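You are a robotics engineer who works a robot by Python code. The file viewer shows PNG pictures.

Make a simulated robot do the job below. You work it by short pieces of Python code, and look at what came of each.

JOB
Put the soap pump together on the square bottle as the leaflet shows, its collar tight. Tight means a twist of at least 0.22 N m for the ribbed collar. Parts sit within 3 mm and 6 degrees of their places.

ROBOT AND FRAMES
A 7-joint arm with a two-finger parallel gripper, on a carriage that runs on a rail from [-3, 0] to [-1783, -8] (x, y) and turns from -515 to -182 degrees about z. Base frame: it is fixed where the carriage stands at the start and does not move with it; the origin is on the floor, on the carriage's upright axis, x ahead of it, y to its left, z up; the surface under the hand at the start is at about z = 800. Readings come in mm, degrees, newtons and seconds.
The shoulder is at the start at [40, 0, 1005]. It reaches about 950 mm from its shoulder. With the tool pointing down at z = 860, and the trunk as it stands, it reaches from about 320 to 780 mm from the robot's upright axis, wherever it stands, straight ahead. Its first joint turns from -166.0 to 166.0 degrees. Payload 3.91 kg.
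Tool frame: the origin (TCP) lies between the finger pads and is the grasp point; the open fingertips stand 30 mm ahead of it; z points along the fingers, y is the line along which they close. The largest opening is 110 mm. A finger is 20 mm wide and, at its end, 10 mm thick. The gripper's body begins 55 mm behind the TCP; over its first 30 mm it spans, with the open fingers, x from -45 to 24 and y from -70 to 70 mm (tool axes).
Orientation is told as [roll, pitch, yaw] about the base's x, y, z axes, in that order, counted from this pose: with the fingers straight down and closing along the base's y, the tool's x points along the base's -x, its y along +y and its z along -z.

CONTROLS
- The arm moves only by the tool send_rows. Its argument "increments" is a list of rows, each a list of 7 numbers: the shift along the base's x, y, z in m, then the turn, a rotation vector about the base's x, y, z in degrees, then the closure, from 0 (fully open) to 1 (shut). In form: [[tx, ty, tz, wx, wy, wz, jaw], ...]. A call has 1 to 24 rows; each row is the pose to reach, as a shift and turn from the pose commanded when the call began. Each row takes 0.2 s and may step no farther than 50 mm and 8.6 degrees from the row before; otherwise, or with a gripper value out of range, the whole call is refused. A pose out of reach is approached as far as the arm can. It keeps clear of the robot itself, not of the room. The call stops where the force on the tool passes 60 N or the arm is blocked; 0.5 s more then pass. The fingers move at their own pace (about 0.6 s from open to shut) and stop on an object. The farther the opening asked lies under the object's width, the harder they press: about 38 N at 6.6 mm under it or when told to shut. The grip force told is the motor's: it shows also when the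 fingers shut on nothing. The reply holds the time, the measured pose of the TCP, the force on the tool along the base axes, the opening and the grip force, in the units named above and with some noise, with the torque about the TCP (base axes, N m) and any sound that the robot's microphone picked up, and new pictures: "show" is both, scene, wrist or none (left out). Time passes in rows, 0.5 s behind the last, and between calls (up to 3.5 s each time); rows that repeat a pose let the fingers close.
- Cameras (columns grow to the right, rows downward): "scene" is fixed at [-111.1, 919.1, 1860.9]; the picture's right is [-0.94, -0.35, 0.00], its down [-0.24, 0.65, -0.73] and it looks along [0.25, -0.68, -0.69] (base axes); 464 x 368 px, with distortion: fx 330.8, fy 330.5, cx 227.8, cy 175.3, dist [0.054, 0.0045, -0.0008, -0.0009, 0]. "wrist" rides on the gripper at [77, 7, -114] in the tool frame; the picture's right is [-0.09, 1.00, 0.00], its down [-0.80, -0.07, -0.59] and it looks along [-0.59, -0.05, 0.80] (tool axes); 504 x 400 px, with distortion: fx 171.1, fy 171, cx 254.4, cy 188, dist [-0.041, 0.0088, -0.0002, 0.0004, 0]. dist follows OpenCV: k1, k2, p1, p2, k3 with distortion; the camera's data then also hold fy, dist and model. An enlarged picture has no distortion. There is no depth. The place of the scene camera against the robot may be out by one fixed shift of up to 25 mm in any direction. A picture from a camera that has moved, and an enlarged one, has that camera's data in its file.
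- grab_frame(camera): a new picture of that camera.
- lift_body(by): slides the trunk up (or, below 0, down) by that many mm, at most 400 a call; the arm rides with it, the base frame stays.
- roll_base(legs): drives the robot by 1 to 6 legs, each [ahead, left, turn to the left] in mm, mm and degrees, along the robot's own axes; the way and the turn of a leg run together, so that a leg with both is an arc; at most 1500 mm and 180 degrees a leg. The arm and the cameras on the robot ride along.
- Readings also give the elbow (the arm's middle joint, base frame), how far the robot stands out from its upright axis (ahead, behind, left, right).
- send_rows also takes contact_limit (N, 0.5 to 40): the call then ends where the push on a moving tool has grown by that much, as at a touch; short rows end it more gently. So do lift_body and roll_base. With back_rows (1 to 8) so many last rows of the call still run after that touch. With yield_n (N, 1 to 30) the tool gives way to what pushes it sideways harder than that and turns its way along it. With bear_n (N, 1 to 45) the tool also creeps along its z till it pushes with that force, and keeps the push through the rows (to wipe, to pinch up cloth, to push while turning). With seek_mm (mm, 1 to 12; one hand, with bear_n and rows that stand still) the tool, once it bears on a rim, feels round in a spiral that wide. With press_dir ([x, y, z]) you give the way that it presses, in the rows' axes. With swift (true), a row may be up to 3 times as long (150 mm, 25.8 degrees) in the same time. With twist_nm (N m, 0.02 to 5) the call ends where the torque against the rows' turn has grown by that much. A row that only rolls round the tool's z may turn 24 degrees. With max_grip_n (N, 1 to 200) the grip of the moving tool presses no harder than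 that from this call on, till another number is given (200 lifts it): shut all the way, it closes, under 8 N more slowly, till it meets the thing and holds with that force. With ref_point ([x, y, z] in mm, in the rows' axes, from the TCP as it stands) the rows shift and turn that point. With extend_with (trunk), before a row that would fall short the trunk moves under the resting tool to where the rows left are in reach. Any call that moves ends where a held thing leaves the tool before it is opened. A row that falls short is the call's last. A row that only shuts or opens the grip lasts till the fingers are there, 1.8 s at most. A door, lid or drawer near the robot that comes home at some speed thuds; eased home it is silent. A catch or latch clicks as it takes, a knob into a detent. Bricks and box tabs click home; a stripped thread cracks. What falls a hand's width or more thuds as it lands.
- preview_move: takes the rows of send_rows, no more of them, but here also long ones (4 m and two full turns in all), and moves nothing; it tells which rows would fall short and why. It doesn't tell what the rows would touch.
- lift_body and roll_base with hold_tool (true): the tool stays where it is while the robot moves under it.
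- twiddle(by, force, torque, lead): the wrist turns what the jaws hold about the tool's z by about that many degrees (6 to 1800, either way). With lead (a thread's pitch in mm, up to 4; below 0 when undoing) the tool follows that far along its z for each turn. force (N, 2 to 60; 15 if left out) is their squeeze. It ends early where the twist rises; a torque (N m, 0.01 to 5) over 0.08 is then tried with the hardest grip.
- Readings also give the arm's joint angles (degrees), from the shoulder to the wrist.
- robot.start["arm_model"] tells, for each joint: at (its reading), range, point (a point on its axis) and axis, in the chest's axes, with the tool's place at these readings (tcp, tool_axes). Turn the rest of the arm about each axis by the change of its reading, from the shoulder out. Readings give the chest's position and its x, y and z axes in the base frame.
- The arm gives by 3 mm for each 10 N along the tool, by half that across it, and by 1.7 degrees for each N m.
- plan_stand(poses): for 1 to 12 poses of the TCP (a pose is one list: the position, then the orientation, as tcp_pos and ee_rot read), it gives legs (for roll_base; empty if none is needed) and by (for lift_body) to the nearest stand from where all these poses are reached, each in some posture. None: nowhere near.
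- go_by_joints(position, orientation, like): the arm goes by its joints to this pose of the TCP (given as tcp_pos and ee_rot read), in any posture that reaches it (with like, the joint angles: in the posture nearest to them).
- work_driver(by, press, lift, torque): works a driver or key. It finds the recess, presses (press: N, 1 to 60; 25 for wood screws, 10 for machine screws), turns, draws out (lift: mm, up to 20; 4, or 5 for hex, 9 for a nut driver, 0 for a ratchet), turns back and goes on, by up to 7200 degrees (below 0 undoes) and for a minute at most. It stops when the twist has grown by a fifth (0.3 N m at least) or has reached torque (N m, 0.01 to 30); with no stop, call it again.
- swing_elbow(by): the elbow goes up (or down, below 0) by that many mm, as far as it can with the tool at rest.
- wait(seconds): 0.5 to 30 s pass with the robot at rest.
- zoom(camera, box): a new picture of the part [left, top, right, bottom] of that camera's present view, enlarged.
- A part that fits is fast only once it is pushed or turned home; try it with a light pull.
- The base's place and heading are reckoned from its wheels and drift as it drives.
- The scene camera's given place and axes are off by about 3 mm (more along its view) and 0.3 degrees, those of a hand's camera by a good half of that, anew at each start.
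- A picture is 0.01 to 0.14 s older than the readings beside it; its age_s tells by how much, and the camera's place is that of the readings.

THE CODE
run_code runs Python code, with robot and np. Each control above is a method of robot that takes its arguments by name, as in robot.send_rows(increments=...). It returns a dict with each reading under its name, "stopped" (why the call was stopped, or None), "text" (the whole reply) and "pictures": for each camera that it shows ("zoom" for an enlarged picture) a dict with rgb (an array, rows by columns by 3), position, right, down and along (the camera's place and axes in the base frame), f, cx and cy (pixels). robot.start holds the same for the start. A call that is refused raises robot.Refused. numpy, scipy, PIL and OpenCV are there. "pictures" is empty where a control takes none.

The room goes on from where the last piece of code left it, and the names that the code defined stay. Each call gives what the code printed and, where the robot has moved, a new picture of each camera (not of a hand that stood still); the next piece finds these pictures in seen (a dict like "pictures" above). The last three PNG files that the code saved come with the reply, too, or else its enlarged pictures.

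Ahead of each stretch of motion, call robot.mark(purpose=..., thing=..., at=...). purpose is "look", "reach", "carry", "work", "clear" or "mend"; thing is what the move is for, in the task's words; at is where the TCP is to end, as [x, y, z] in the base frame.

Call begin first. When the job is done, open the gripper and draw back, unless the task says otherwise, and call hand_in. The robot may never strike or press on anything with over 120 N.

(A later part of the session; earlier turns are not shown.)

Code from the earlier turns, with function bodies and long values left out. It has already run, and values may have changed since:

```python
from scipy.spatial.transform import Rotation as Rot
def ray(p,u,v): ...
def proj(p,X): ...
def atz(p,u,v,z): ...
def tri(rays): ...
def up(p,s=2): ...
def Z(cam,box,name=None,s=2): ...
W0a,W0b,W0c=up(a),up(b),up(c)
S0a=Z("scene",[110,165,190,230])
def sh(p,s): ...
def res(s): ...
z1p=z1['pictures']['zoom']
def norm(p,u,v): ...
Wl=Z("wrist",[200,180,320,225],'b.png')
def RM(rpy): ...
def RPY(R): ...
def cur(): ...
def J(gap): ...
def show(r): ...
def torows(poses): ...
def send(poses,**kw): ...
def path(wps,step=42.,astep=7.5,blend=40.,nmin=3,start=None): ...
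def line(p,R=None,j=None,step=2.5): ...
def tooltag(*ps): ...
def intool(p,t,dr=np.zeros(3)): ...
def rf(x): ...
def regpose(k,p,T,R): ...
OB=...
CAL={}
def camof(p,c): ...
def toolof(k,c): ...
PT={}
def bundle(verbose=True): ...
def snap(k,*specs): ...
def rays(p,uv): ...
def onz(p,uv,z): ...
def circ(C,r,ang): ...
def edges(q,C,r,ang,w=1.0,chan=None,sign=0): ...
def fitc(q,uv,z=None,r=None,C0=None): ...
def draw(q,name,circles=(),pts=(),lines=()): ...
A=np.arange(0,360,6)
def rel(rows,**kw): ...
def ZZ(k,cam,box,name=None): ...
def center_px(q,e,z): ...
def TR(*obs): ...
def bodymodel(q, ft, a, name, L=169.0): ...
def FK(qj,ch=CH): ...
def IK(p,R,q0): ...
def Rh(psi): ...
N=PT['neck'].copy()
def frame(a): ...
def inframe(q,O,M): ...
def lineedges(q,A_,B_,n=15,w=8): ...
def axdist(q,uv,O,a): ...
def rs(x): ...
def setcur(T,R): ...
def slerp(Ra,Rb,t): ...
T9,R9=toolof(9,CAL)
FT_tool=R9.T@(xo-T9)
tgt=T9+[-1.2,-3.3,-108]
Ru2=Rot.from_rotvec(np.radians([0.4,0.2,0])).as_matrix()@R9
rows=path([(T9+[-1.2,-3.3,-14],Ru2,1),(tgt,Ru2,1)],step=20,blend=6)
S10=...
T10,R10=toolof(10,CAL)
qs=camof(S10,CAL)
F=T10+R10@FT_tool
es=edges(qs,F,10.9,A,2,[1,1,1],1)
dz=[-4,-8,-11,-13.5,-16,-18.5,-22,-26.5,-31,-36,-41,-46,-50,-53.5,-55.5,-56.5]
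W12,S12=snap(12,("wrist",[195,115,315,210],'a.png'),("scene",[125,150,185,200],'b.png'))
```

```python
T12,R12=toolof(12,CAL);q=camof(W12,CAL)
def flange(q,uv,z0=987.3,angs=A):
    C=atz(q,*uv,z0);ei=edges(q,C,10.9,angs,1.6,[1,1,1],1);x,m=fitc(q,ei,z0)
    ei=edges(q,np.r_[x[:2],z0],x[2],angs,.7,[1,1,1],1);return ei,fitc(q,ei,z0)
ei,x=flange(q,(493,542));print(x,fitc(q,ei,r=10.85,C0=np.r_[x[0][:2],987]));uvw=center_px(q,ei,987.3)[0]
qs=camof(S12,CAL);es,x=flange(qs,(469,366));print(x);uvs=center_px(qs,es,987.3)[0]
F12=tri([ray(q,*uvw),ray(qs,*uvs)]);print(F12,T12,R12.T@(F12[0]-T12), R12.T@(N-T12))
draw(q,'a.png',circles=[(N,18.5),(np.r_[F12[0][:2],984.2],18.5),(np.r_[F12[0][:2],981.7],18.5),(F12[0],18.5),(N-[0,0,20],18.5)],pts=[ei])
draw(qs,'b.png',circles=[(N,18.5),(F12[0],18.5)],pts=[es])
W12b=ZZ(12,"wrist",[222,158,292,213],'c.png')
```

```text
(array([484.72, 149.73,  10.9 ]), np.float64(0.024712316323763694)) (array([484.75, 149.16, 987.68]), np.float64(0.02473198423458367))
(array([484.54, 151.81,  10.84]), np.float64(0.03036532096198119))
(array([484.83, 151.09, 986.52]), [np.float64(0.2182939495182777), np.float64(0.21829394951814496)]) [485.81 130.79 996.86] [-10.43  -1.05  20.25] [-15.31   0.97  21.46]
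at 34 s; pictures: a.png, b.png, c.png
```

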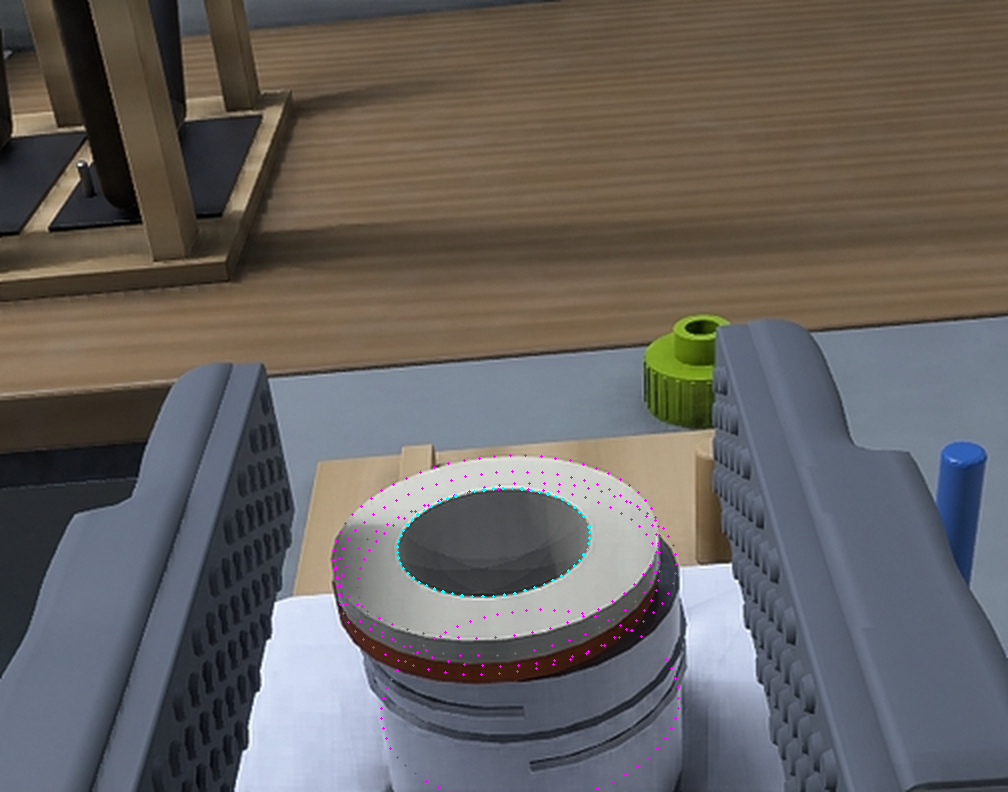

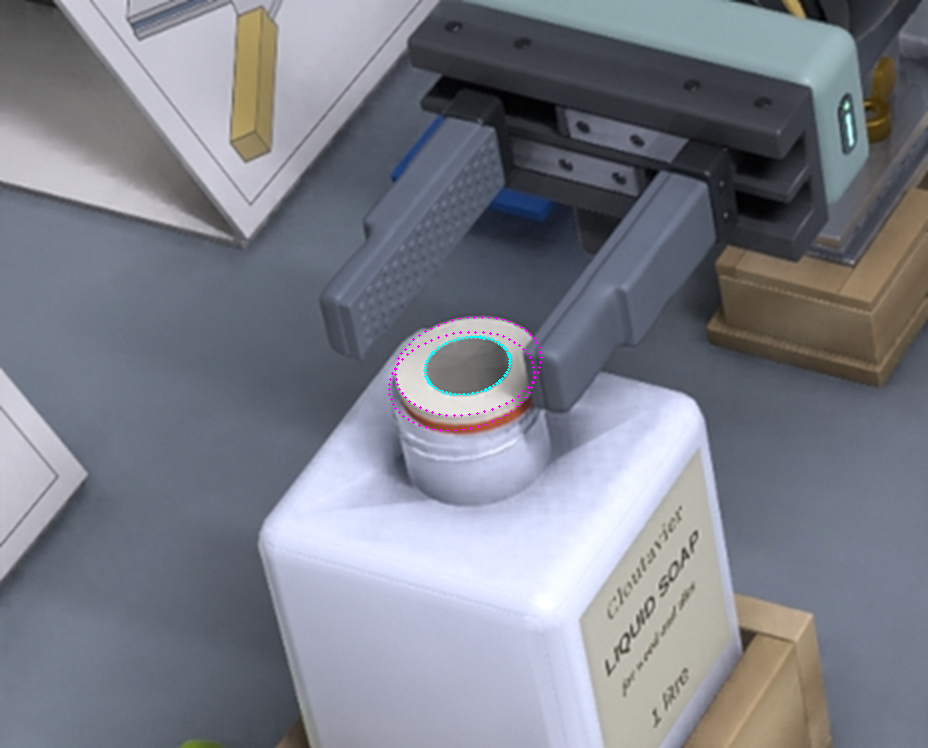

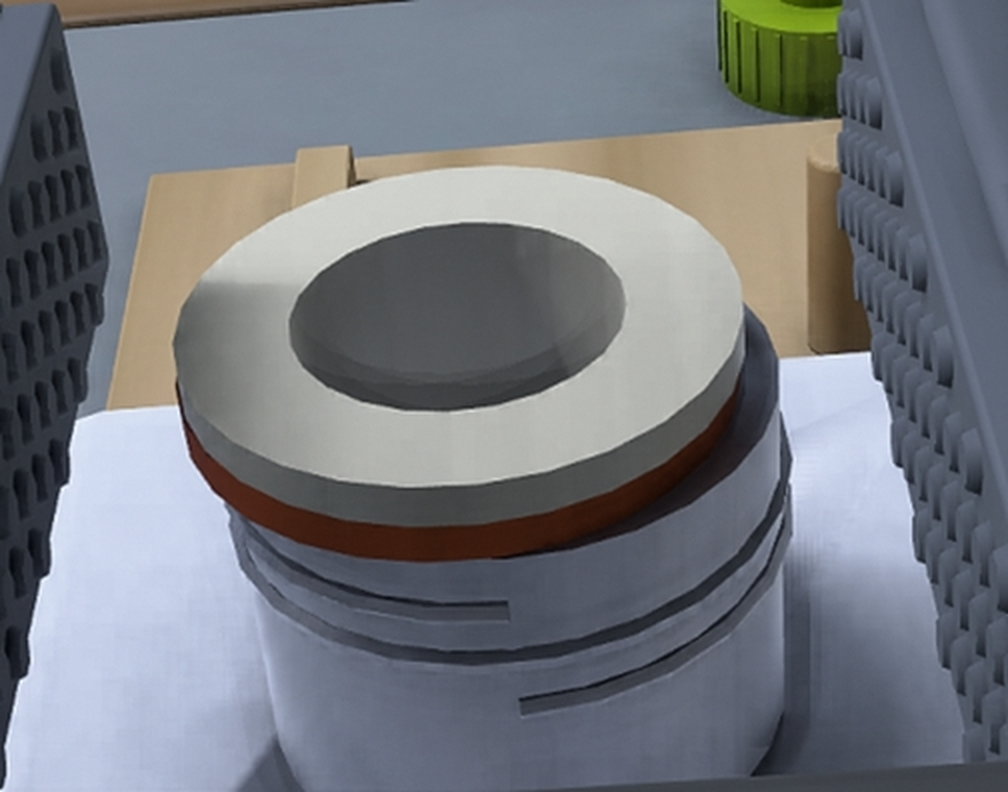

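```python
robot.mark(purpose="mend",thing="pump body and gasket",at=[487,131,990.6])
r=rel([(0.6,0,-3,0,0,0,J(48)),(1.2,0,-6.2,0,0,0,J(47)),(1.2,0,-6.2,0,0,0,J(43.5)),(1.2,0,-6.2,0,0,0,J(40.3)),(1.2,0,-6.2,0,0,0,J(37.2))],max_grip_n=8)
W13,S13=snap(13,("wrist",[222,152,292,207],'a.png'),("scene",[125,150,185,200],'b.png'))
```

```text
{'stopped': None, 'time_s': 35.8, 'tcp_pos': [486.2, 130.1, 989.5], 'ee_rot': [-161.8, 89.7, 107.9], 'force': [-0.2, -0.1, -0.1], 'ft_torque': [-0.04, 0.04, -0.02], 'finger_gap': 38.1, 'grip_force': 0.1, 'joint angles': [12.5, 35.8, 3.5, 116.9, 80.8, 92.8, 27.4]}
   []
cam in tool [  78.48    8.07 -113.87]
at 36 s; pictures: scene, wrist, a.png, b.png
```

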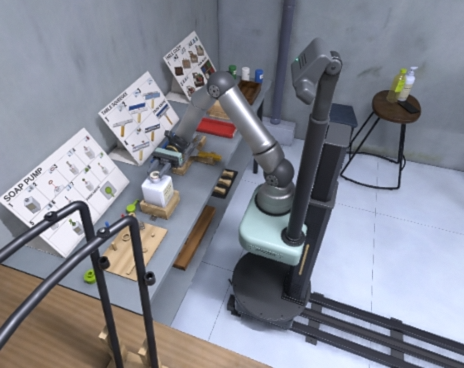

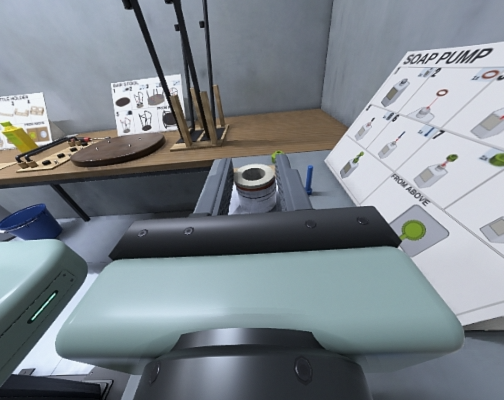

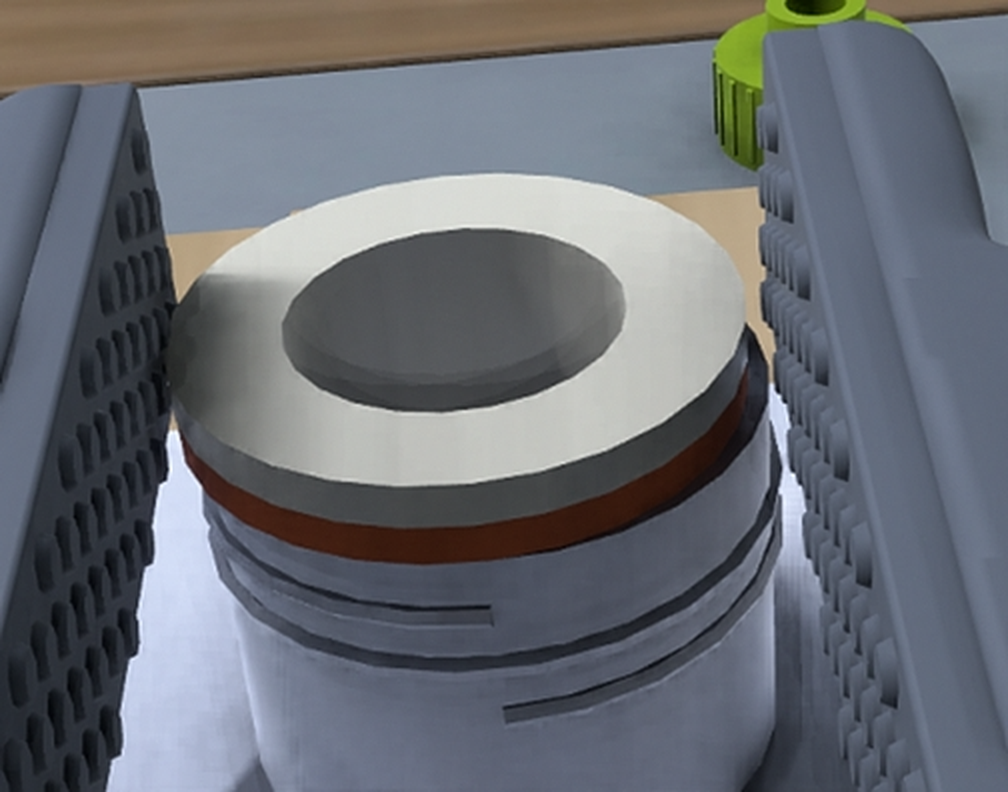

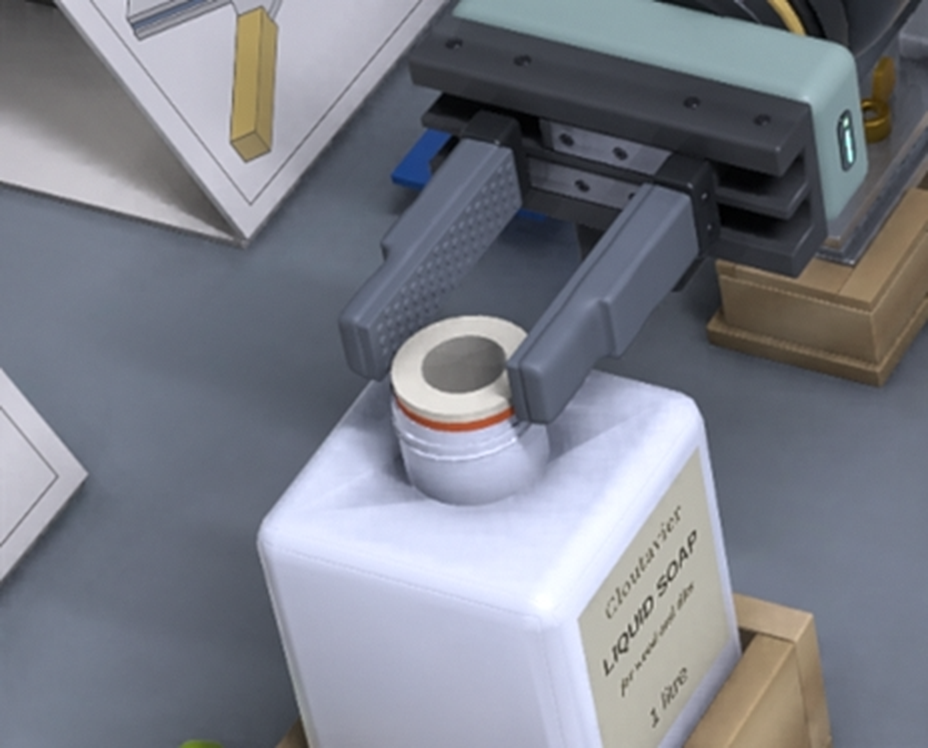

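```python
r=rel([(0.4,0,0,0,0,0,J(33.5)),(0.4,0,0,0,0,0,J(33.5))])
W14,S14=snap(14,("wrist",[222,152,292,207],'a.png'),("scene",[125,150,185,200],'b.png'))
```

```text
{'stopped': None, 'time_s': 36.8, 'tcp_pos': [486.5, 130.1, 989.4], 'ee_rot': [177.7, 89.4, 87.5], 'force': [-0.6, -0.2, 3.2], 'ft_torque': [0.01, -0.06, 0.04], 'finger_gap': 35.6, 'grip_force': 7.3, 'joint angles': [12.5, 36.0, 3.6, 116.8, 80.9, 92.9, 27.2]}
   []
cam in tool [  78.99    8.83 -113.55]
at 37 s; pictures: scene, wrist, a.png, b.png
```

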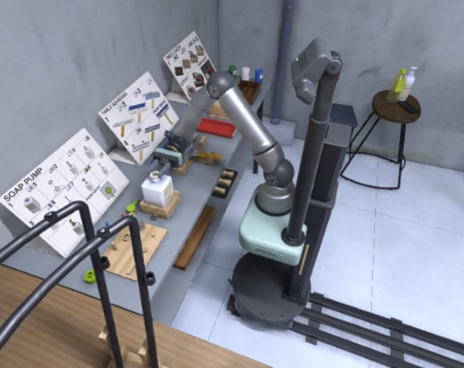

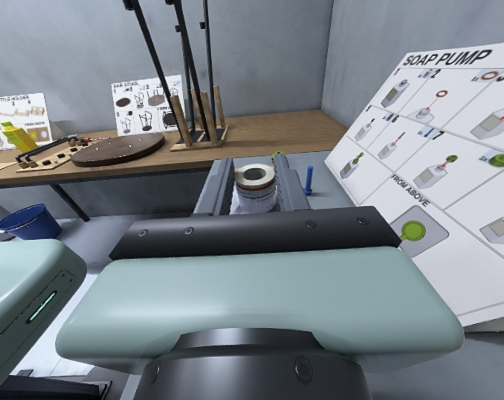

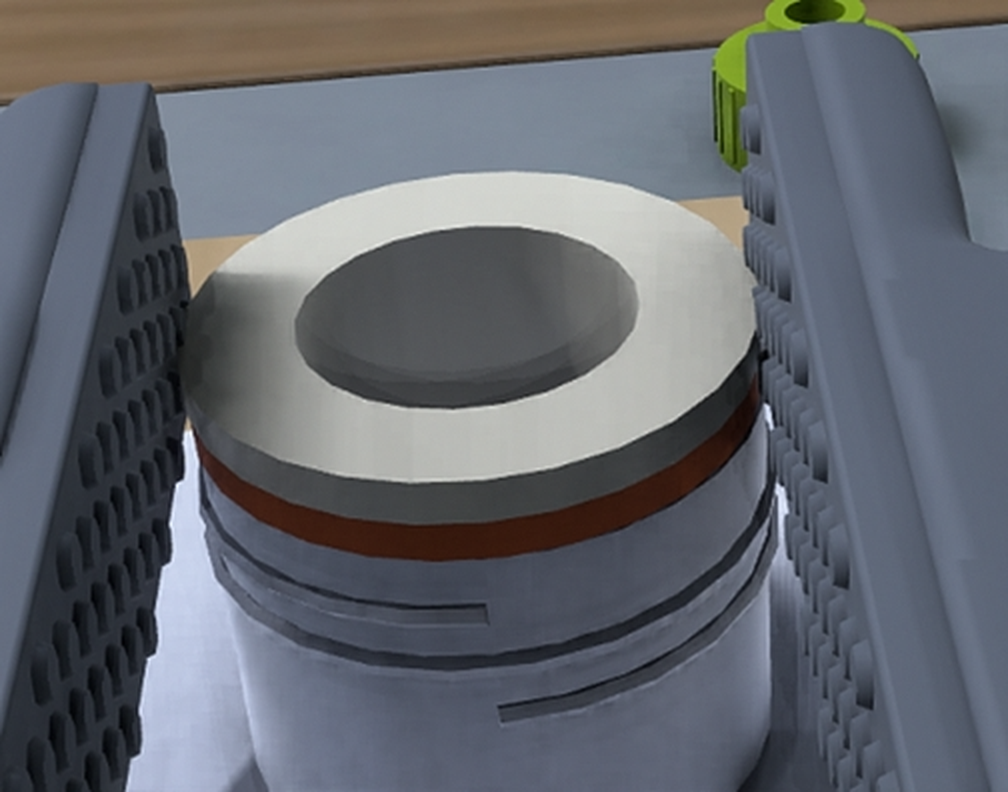

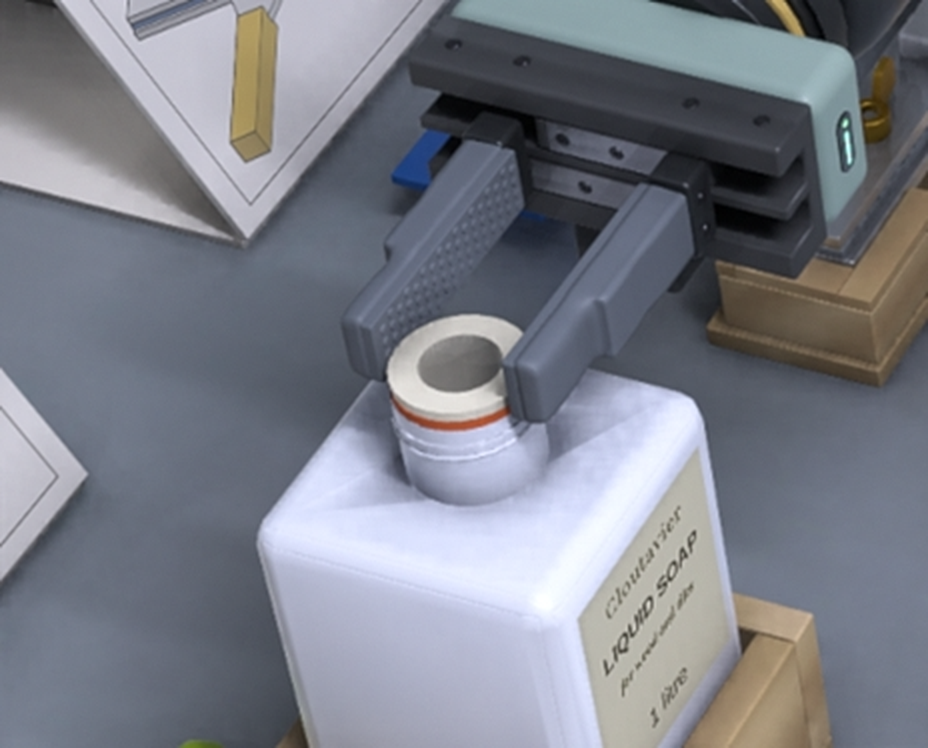

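```python
def boxpts(x0,x1,y0,y1,z0,z1,d=6):
    g=np.stack(np.meshgrid(*[np.linspace(a_,b_,max(2,int((b_-a_)/d)+1)) for a_,b_ in((x0,x1),(y0,y1),(z0,z1))]),-1).reshape(-1,3)
    lo=np.array([x0,y0,z0]);hi=np.array([x1,y1,z1]);return g[(np.isclose(g,lo)|np.isclose(g,hi)).any(1)]
HB={'body':np.r_[boxpts(-24,24,-72,72,-105,-55),boxpts(-45,-24,-20,20,-105,-55)],'wrist':boxpts(-45,45,-45,45,-250,-100,10),'cam':boxpts(55,100,-12,26,-140,-100)}
def hand(gap):
    h=dict(HB);g=gap/2
    h['fing']=np.r_[boxpts(-10,10,g,g+10,5,28.1,3),boxpts(-10,10,-g-10,-g,5,28.1,3),boxpts(-10,10,g,g+15,-55,5),boxpts(-10,10,-g-15,-g,-55,5)];return h
def dbox(P,lo,hi): return np.linalg.norm(np.maximum(0,np.maximum(np.array(lo)-P,P-np.array(hi))),axis=1)
def dcyl(P,c,r,z1): return np.hypot(np.maximum(0,np.linalg.norm(P[:,:2]-c,axis=1)-r),np.maximum(0,P[:,2]-z1))
qq=camof(Wl,CAL);lf=[atz(qq,6,346,802),atz(qq,968,276,802)];print('leaflet foot',lf)
OBS={'bottle':lambda P:dbox(P,(441,106,800),(533,198,955)),'neck':lambda P:dcyl(P,N[:2],20,987),'holder':lambda P:dbox(P,(428,94,800),(545,211,860)),
 'post':lambda P:dcyl(P,PT['post'][:2],14,878),'head':lambda P:dcyl(P,PT['head'][:2],18,833),'piston':lambda P:dcyl(P,PT['blue'][:2],6,877),'spring':lambda P:dcyl(P,PT['spring'][:2],10,843),
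 'peg':lambda P:dcyl(P,PT['peg'][:2],6,852),'leaflet':lambda P:np.maximum(0,(min(lf[0][0],lf[1][0])-P[:,0])*.94+(P[:,2]-802)*.34)}
def clear(rows,skip=()):
    best={}
    for i,(p,R,j) in enumerate(rows):
        for hn,Hh in hand(110*(1-j)).items():
            P=p+Hh@R.T
            for on,fn in OBS.items():
                if on in skip: continue
                d=fn(P).min()
                if d<best.get((on,hn),(25,))[0]: best[(on,hn)]=(round(float(d),1),i)
    print('near:',best)
Rv=RM([0,0,10]);V=PT['red']
T14,R14=cur()
st=(T14,R14,J(46))
rows=path([(T14+[0,-8,55],R14,J(46)),((560,200,1085),slerp(R14,Rv,.6),J(30)),((V[0],V[1],1030),Rv,J(16)),((V[0],V[1],872),Rv,J(16))],start=st,step=44,astep=8)
rows=[(T14,R14,J(42))]+rows
print(len(rows));clear(rows[3:]);print(robot.preview_move(increments=torows(rows[:24]))['text'])
```

```text
leaflet foot [array([693.77,  70.81, 802.  ]), array([692.44, 495.57, 802.  ])]
23
near: {('head', 'fing'): (11.6, 19)}
every row is in reach
at 37 s; pictures: scene, wrist
```

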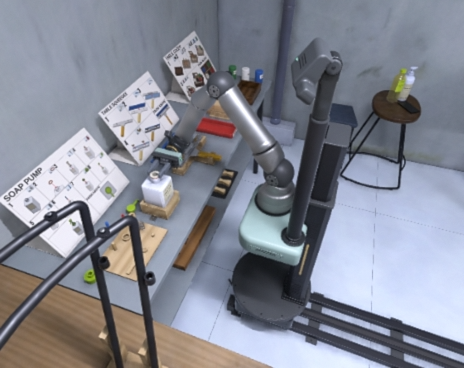

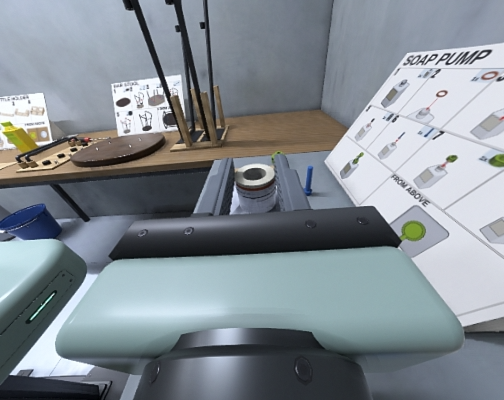

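```python
robot.mark(purpose="clear",thing="pump body",at=[486,122,1044])
r=rel([(0,0,0,0,0,0,J(46))],max_grip_n=12)
robot.mark(purpose="reach",thing="red valve",at=[float(V[0]),float(V[1]),845])
r=send(rows[1:])
W15,W15b,S15=snap(15,("wrist",[215,115,295,180],'a.png'),("wrist",[150,60,350,210],'b.png'),("scene",[125,160,185,208],'c.png'))
```

```text
{'stopped': None, 'time_s': 37.4, 'tcp_pos': [485.4, 130.4, 988.7], 'ee_rot': [-154.2, 89.5, 115.6], 'force': [0.8, 0.3, -0.3], 'ft_torque': [-0.01, -0.03, -0.02], 'finger_gap': 45.8, 'grip_force': 0.2, 'joint angles': [12.5, 36.1, 3.6, 116.7, 80.8, 92.8, 27.4]}
   []
{'stopped': None, 'time_s': 42.3, 'tcp_pos': [605.1, 259.5, 872.9], 'ee_rot': [0.2, 0.0, 10.0], 'force': [0.2, -0.5, -0.2], 'ft_torque': [0.05, -0.03, 0.0], 'finger_gap': 16.4, 'grip_force': 0.0, 'joint angles': [-25.0, 45.9, -0.5, 77.3, 0.7, 56.7, 14.2]}
   []
cam in tool [  75.95    6.78 -113.78]
at 42 s; pictures: scene, wrist, a.png, b.png, c.png
```

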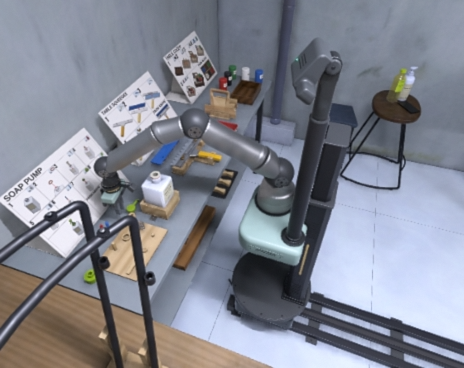

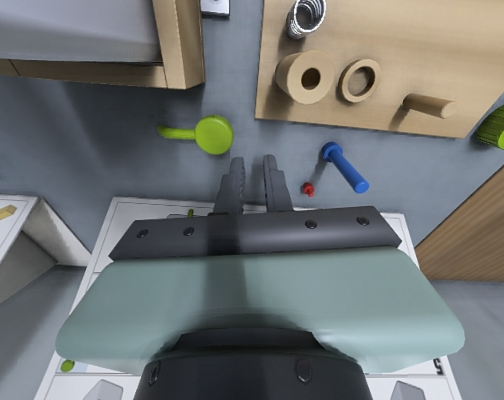

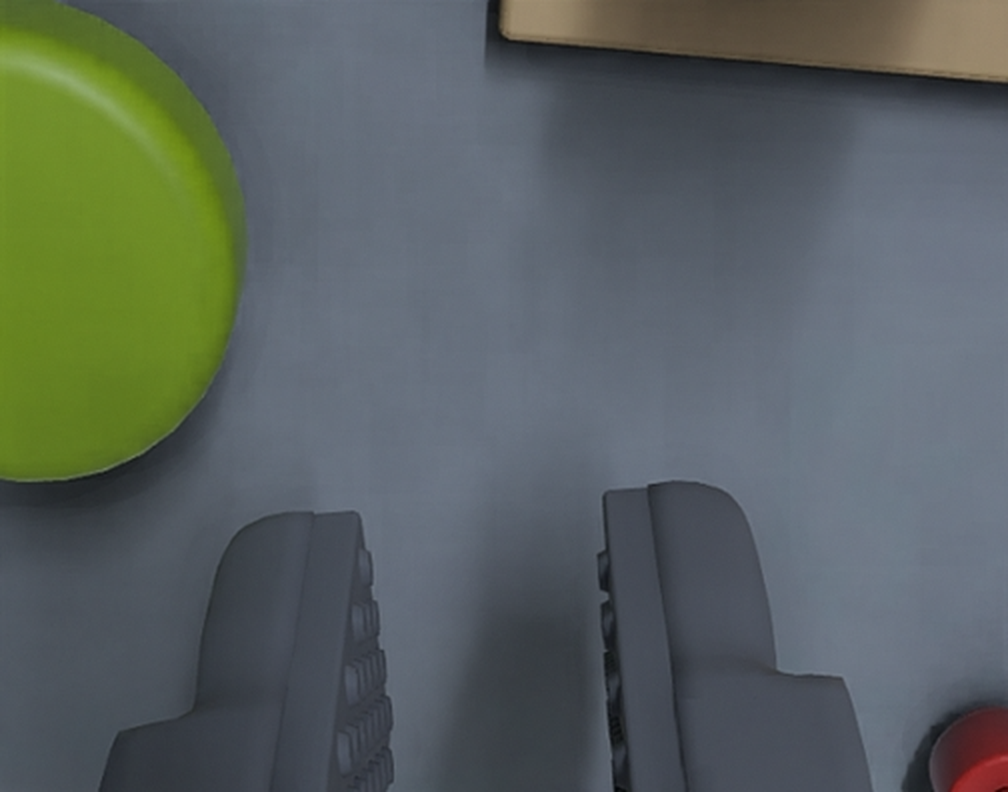

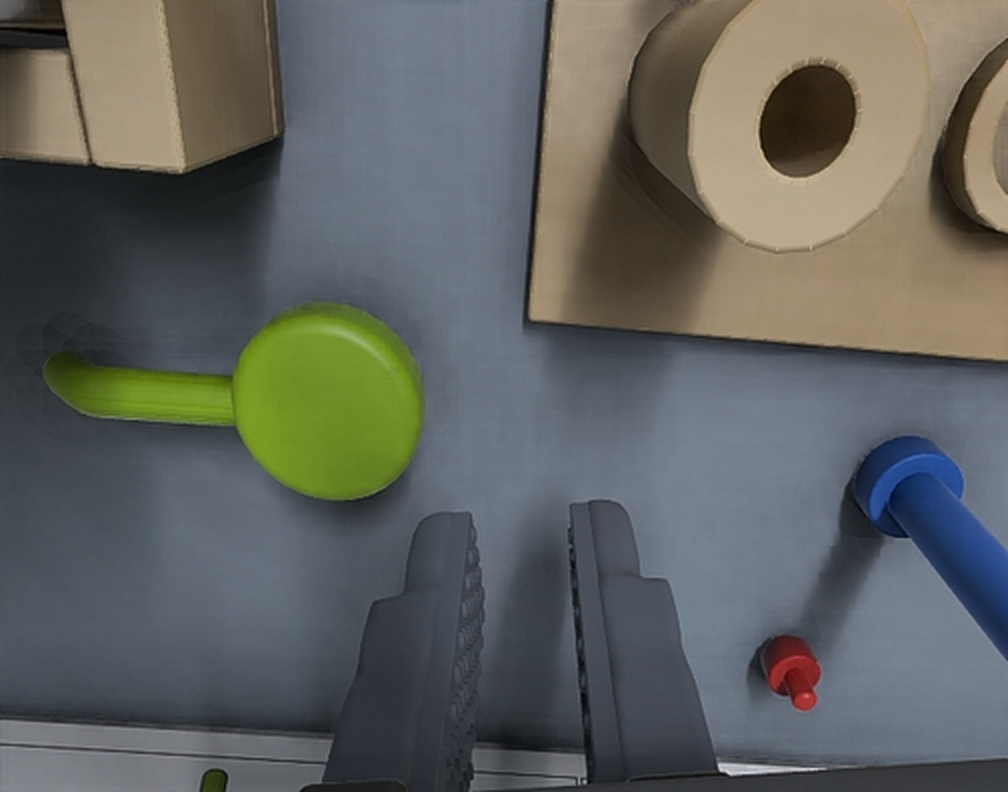

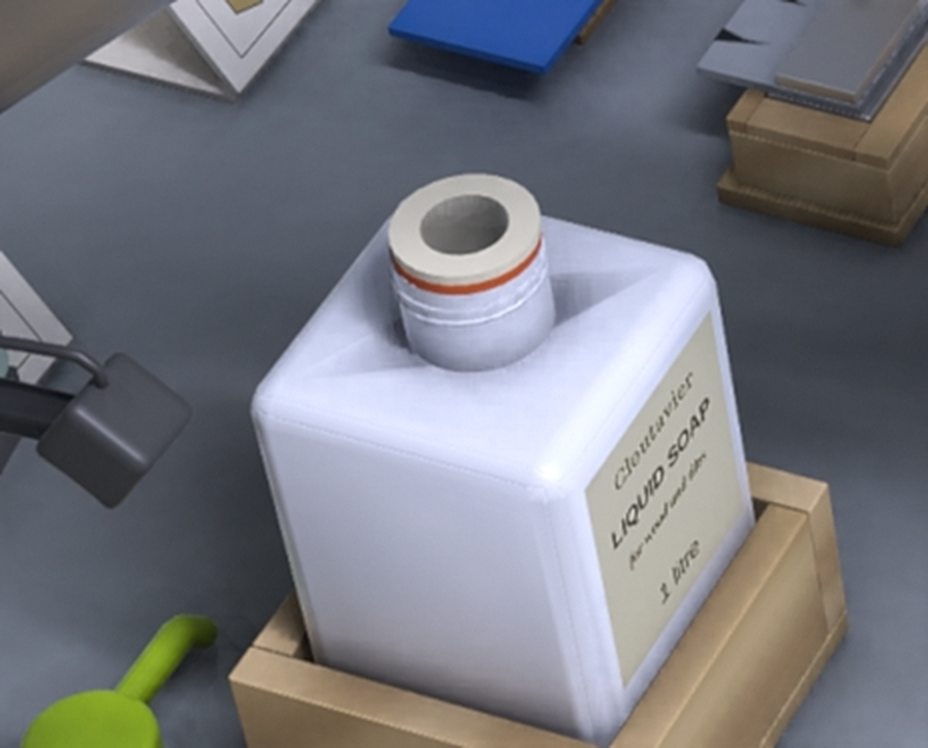

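```python
W15c=ZZ(15,"wrist",[290,135,375,205],'a.png')
S15b=ZZ(15,"scene",[80,185,160,250],'b.png')
W15d=ZZ(15,"wrist",[255,0,400,120],'c.png')
q=camof(W15b,CAL)
print('valve top',atz(q,805,700,824.9),'head',atz(q,328,412,832.6),PT['head'],'post',atz(q,808,120,877.6),PT['post'],'bc3',atz(q,530,321,810),PT['bc3'])
print(proj(camof(W15c,CAL),PT['blue']),proj(camof(W15d,CAL),PT['spring']))
```

```text
valve top [651.16 333.19 824.9 ] head [585.39 221.12 832.6 ] [583.22 221.99 832.61] post [531.35 284.05 877.6 ] [530.67 284.57 877.57] bc3 [571.69 257.77 810.  ] [570.29 258.43 810.06]
[[841.41 583.95]] [[397.14  71.23]]
at 42 s; pictures: a.png, b.png, c.png
```

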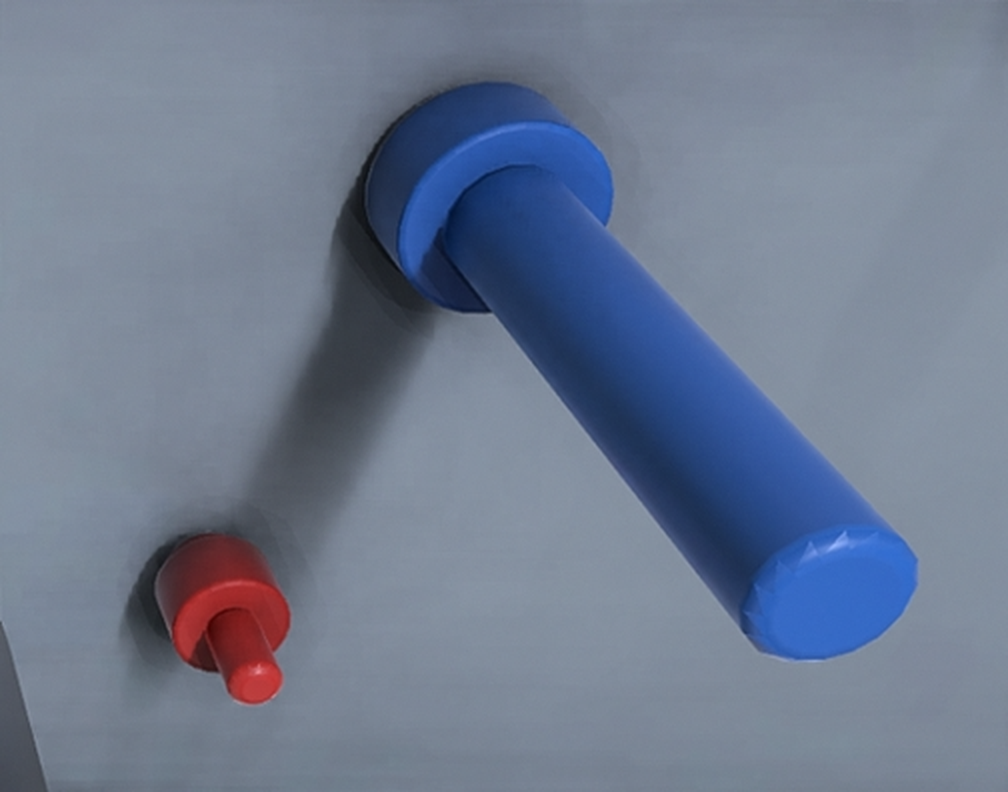

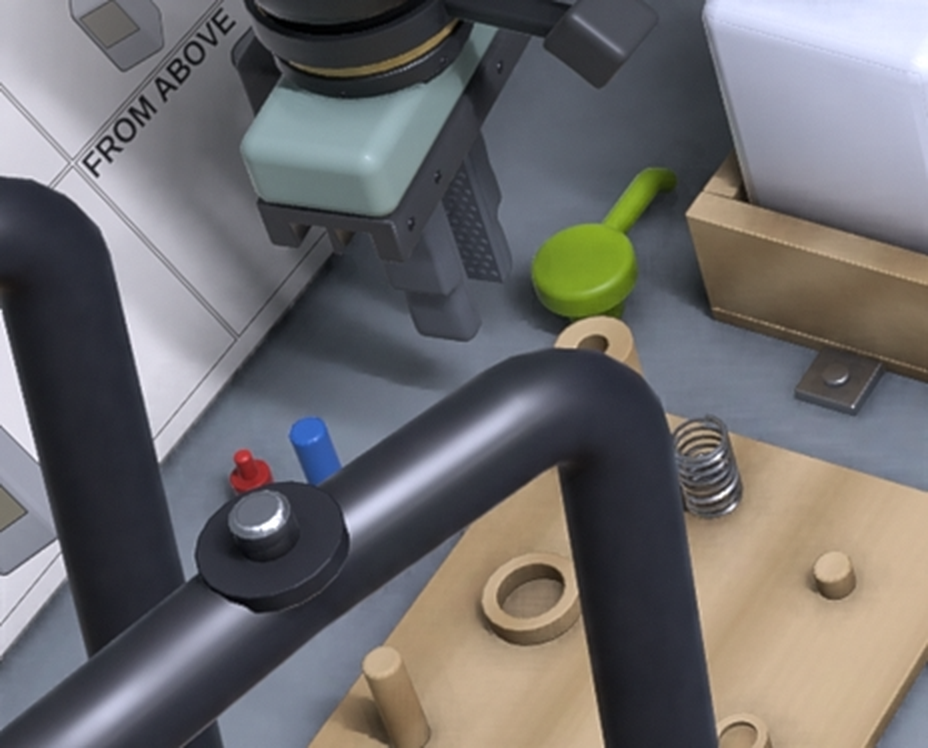

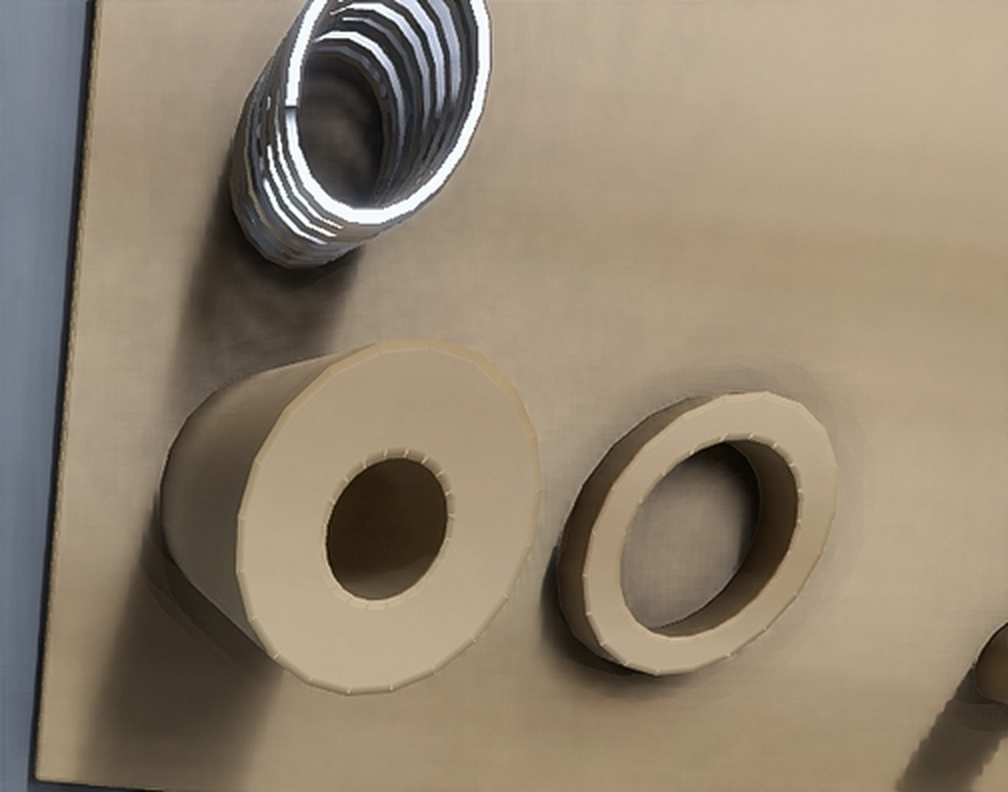

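```python
OB['red0']=OB.pop('red')
OB['red']=[(W15c,256.5,687),(S15b,243,455)]
OB['blue']+=[(W15c,832,599),(S15b,308,428)];OB['post']+=[(W15d,388,527)];OB['bc3']+=[(W15d,38,778),(W15b,530,321)]
OB['head']=[(S0a,245,487),(W0a,283,538),(W15b,328,410),(S15b,584,260)];OB['ring']+=[(W15d,711,533)]
bundle(False);print({k:PT[k] for k in('red','blue','head','spring','neck','collar')},CAL['dp'][15],CAL['wt'],CAL['tip'])
V=PT['red'];q=camof(W15c,CAL)
draw(q,'a.png',circles=[(V,2.2),(V-[0,0,10],5.5),(V-[0,0,10],2.2),(V-[0,0,19],5.5),(np.r_[V[:2],802],3.5),(PT['blue'],5.5),(np.r_[PT['blue'][:2],814],9.8),(np.r_[PT['blue'][:2],802],9.8)])
z1p['cam']='scene';qs=camof(z1p,CAL)
for uv,y in(((37,218),495.6),((265,22),70.8)):
    o,d=ray(qs,*uv);print('leaflet top',o+d*(y-o[1])/d[1])
T15,R15=toolof(15,CAL);setcur(T15,R15)
Rv=RM([0,0,0])
rows=path([((V[0]-8,V[1]-12,872),Rv,J(16)),((V[0],V[1],862),Rv,J(16))],step=30,blend=10);print(len(rows));clear(rows+[(np.r_[V[:2],843],Rv,J(16))])
```

```text
{'red': array([650.72, 333.27, 825.82]), 'blue': array([599.74, 346.31, 876.86]), 'head': array([584.79, 221.32, 831.56]), 'spring': array([497.64, 284.46, 843.15]), 'neck': array([487.07, 152.  , 981.87]), 'collar': array([551.17, 524.85, 834.31])} [-0.34  0.3  -0.53 -0.   -0.01 -0.02] [  77.94    7.18 -113.08] 27.964265430130904
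leaflet top [ 830.59  495.6  1073.66]
leaflet top [ 842.01   70.8  1063.69]
5
near: {('head', 'fing'): (18.4, 0), ('piston', 'fing'): (23.4, 2)}
at 42 s; pictures: a.png
```

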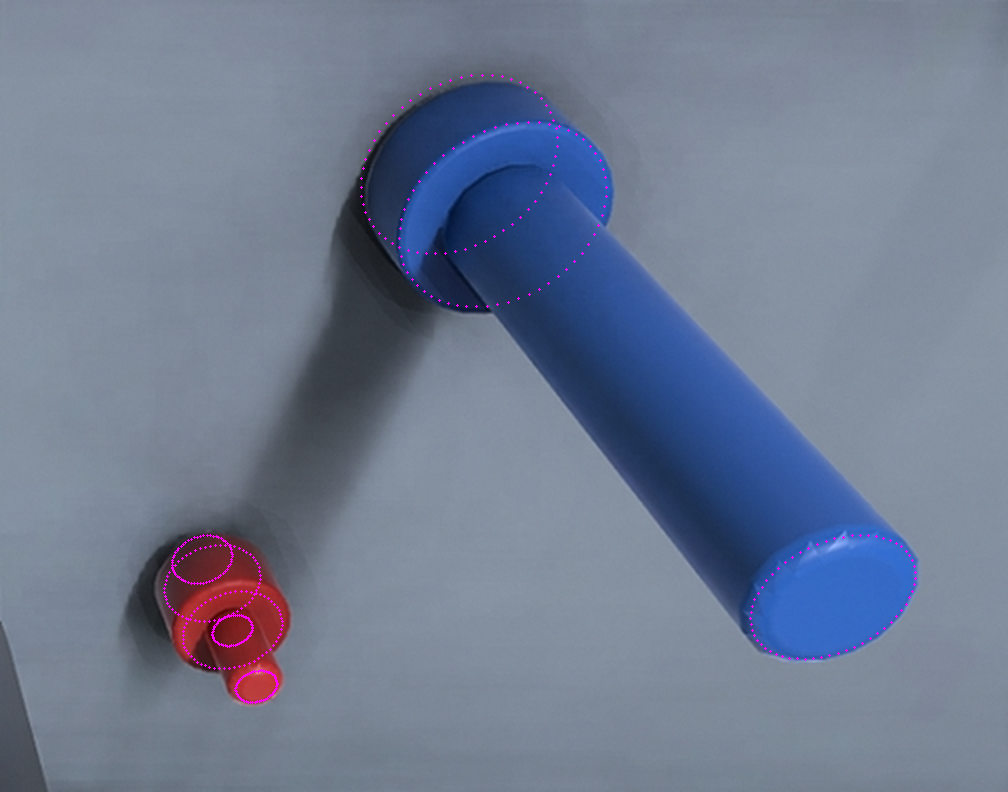

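```python
robot.mark(purpose="reach",thing="red valve",at=[float(V[0]),float(V[1]),845])
Rv=RM([0,0,10])
rows=path([((V[0]-8,V[1]-12,872),Rv,J(16)),((V[0],V[1],862),Rv,J(16))],step=30,blend=10)
r=send(rows)
W16,W16b,S16=snap(16,("wrist",[220,125,290,180],'a.png'),("wrist",[150,0,400,200],None),("scene",[80,190,140,238],'b.png'))
T16,R16=toolof(16,CAL);q=camof(W16,CAL)
draw(q,'a.png',circles=[(V,2.7),(V-[0,0,11],6.5)]);print(T16,RPY(R16))
```

```text
{'stopped': None, 'time_s': 43.9, 'tcp_pos': [648.5, 334.9, 862.4], 'ee_rot': [-0.3, -0.1, 10.0], 'force': [0.1, 0.8, -0.3], 'ft_torque': [0.01, -0.02, 0.0], 'finger_gap': 16.4, 'grip_force': 0.0, 'joint angles': [-29.1, 59.2, -0.6, 52.8, 0.2, 67.9, 18.7]}
   []
cam in tool [  77.17    5.23 -113.86]
[648.44 334.1  862.18] [-0.32 -0.09  9.98]
at 44 s; pictures: scene, wrist, b.png, a.png
```

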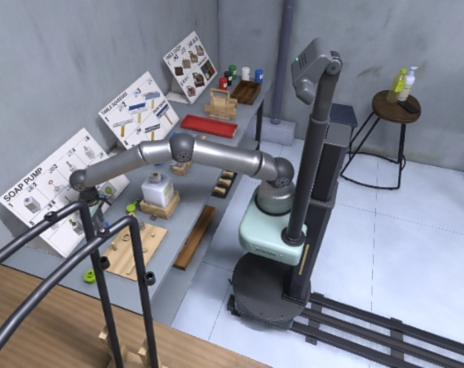

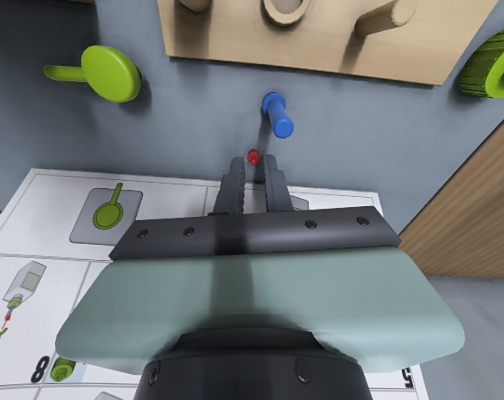

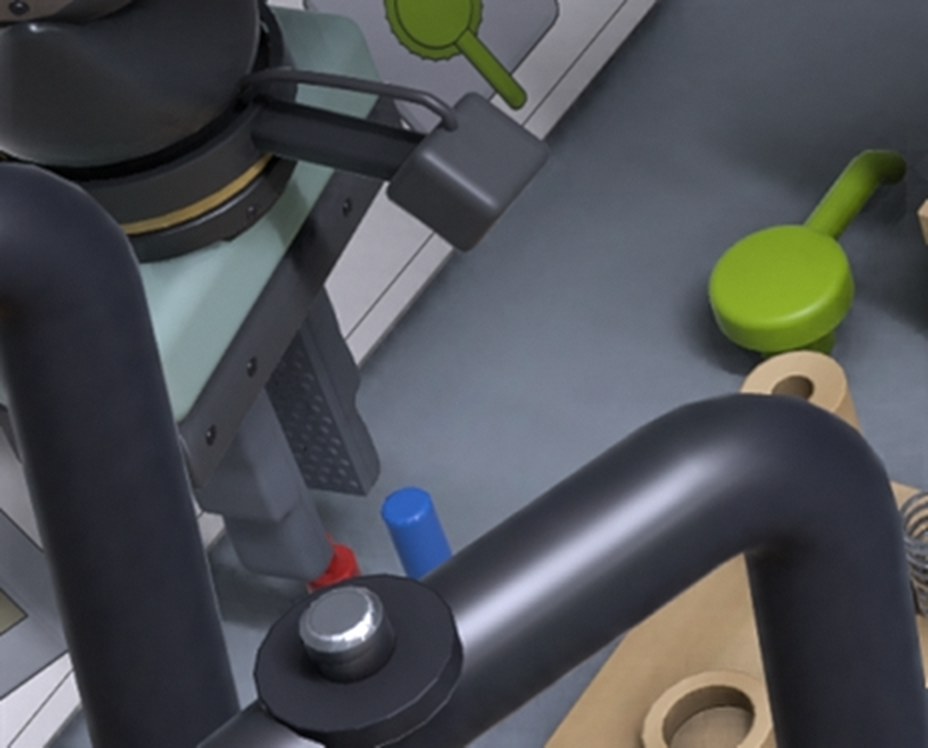

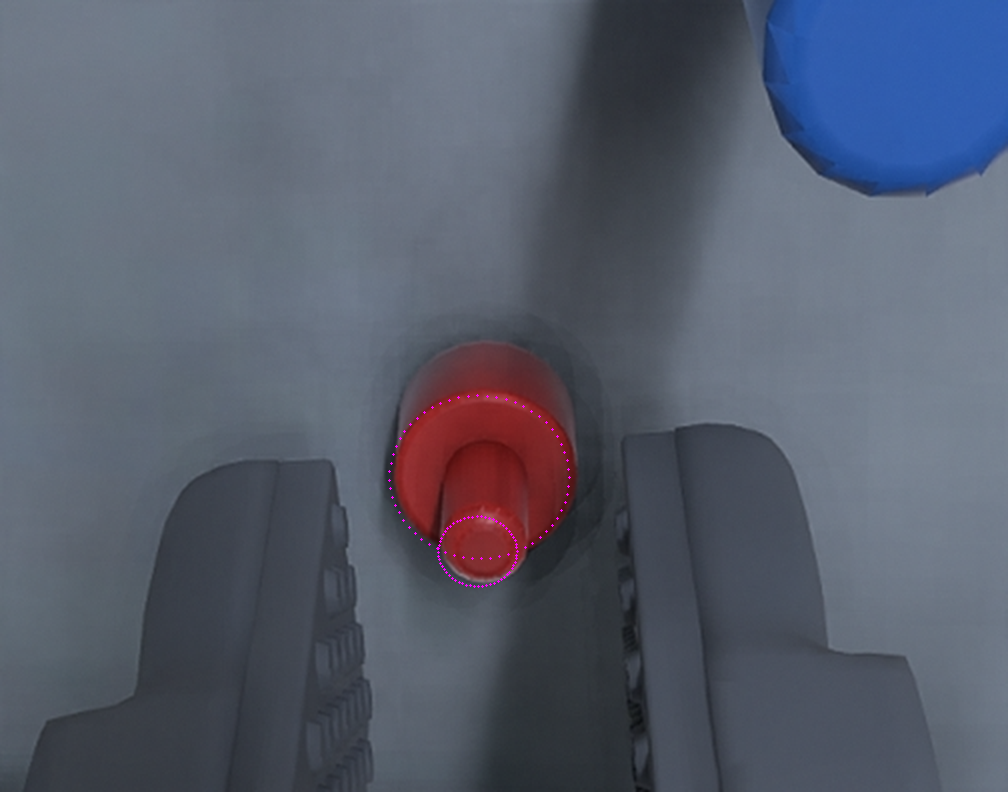

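```python
Vt=atz(q,484.5,547,825.8);Vs=atz(q,486,476,815);print(Vt,Vs)
setcur(T16,R16)
Pv=np.r_[(Vt[:2]+Vs[:2])/2,844.8]
rows=[(Pv+[0,0,13],Rv,J(16)),(Pv+[0,0,7],Rv,J(16)),(Pv+[0,0,2],Rv,J(13)),(Pv,Rv,J(13)),(Pv,Rv,J(9.5))]
r=send(rows,max_grip_n=7)
W17,=snap(17,("wrist",[220,125,290,180],'a.png'))
T17,R17=toolof(17,CAL);q=camof(W17,CAL);print(T17,Pv)
draw(q,'a.png',circles=[(Vt,2.9),(Vs,6.5)],lines=[(T17+R17@[15,0,28.1],T17+R17@[-15,0,28.1]),(T17+R17@[0,8,28.1],T17+R17@[0,-8,28.1])])
```

```text
[650.3  333.69 825.8 ] [650.35 333.71 815.  ]
{'stopped': None, 'time_s': 46.1, 'tcp_pos': [649.5, 332.0, 844.7], 'ee_rot': [0.2, 0.0, 10.0], 'force': [0.3, -0.5, 0.3], 'ft_torque': [0.01, 0.01, 0.02], 'finger_gap': 10.6, 'grip_force': 0.1, 'joint angles': [-28.7, 60.5, -0.3, 53.0, 0.5, 66.4, 18.4]}
   []
cam in tool [  75.08    9.38 -115.97]
[650.15 333.44 845.56] [650.33 333.7  844.8 ]
at 46 s; pictures: scene, wrist, a.png
```

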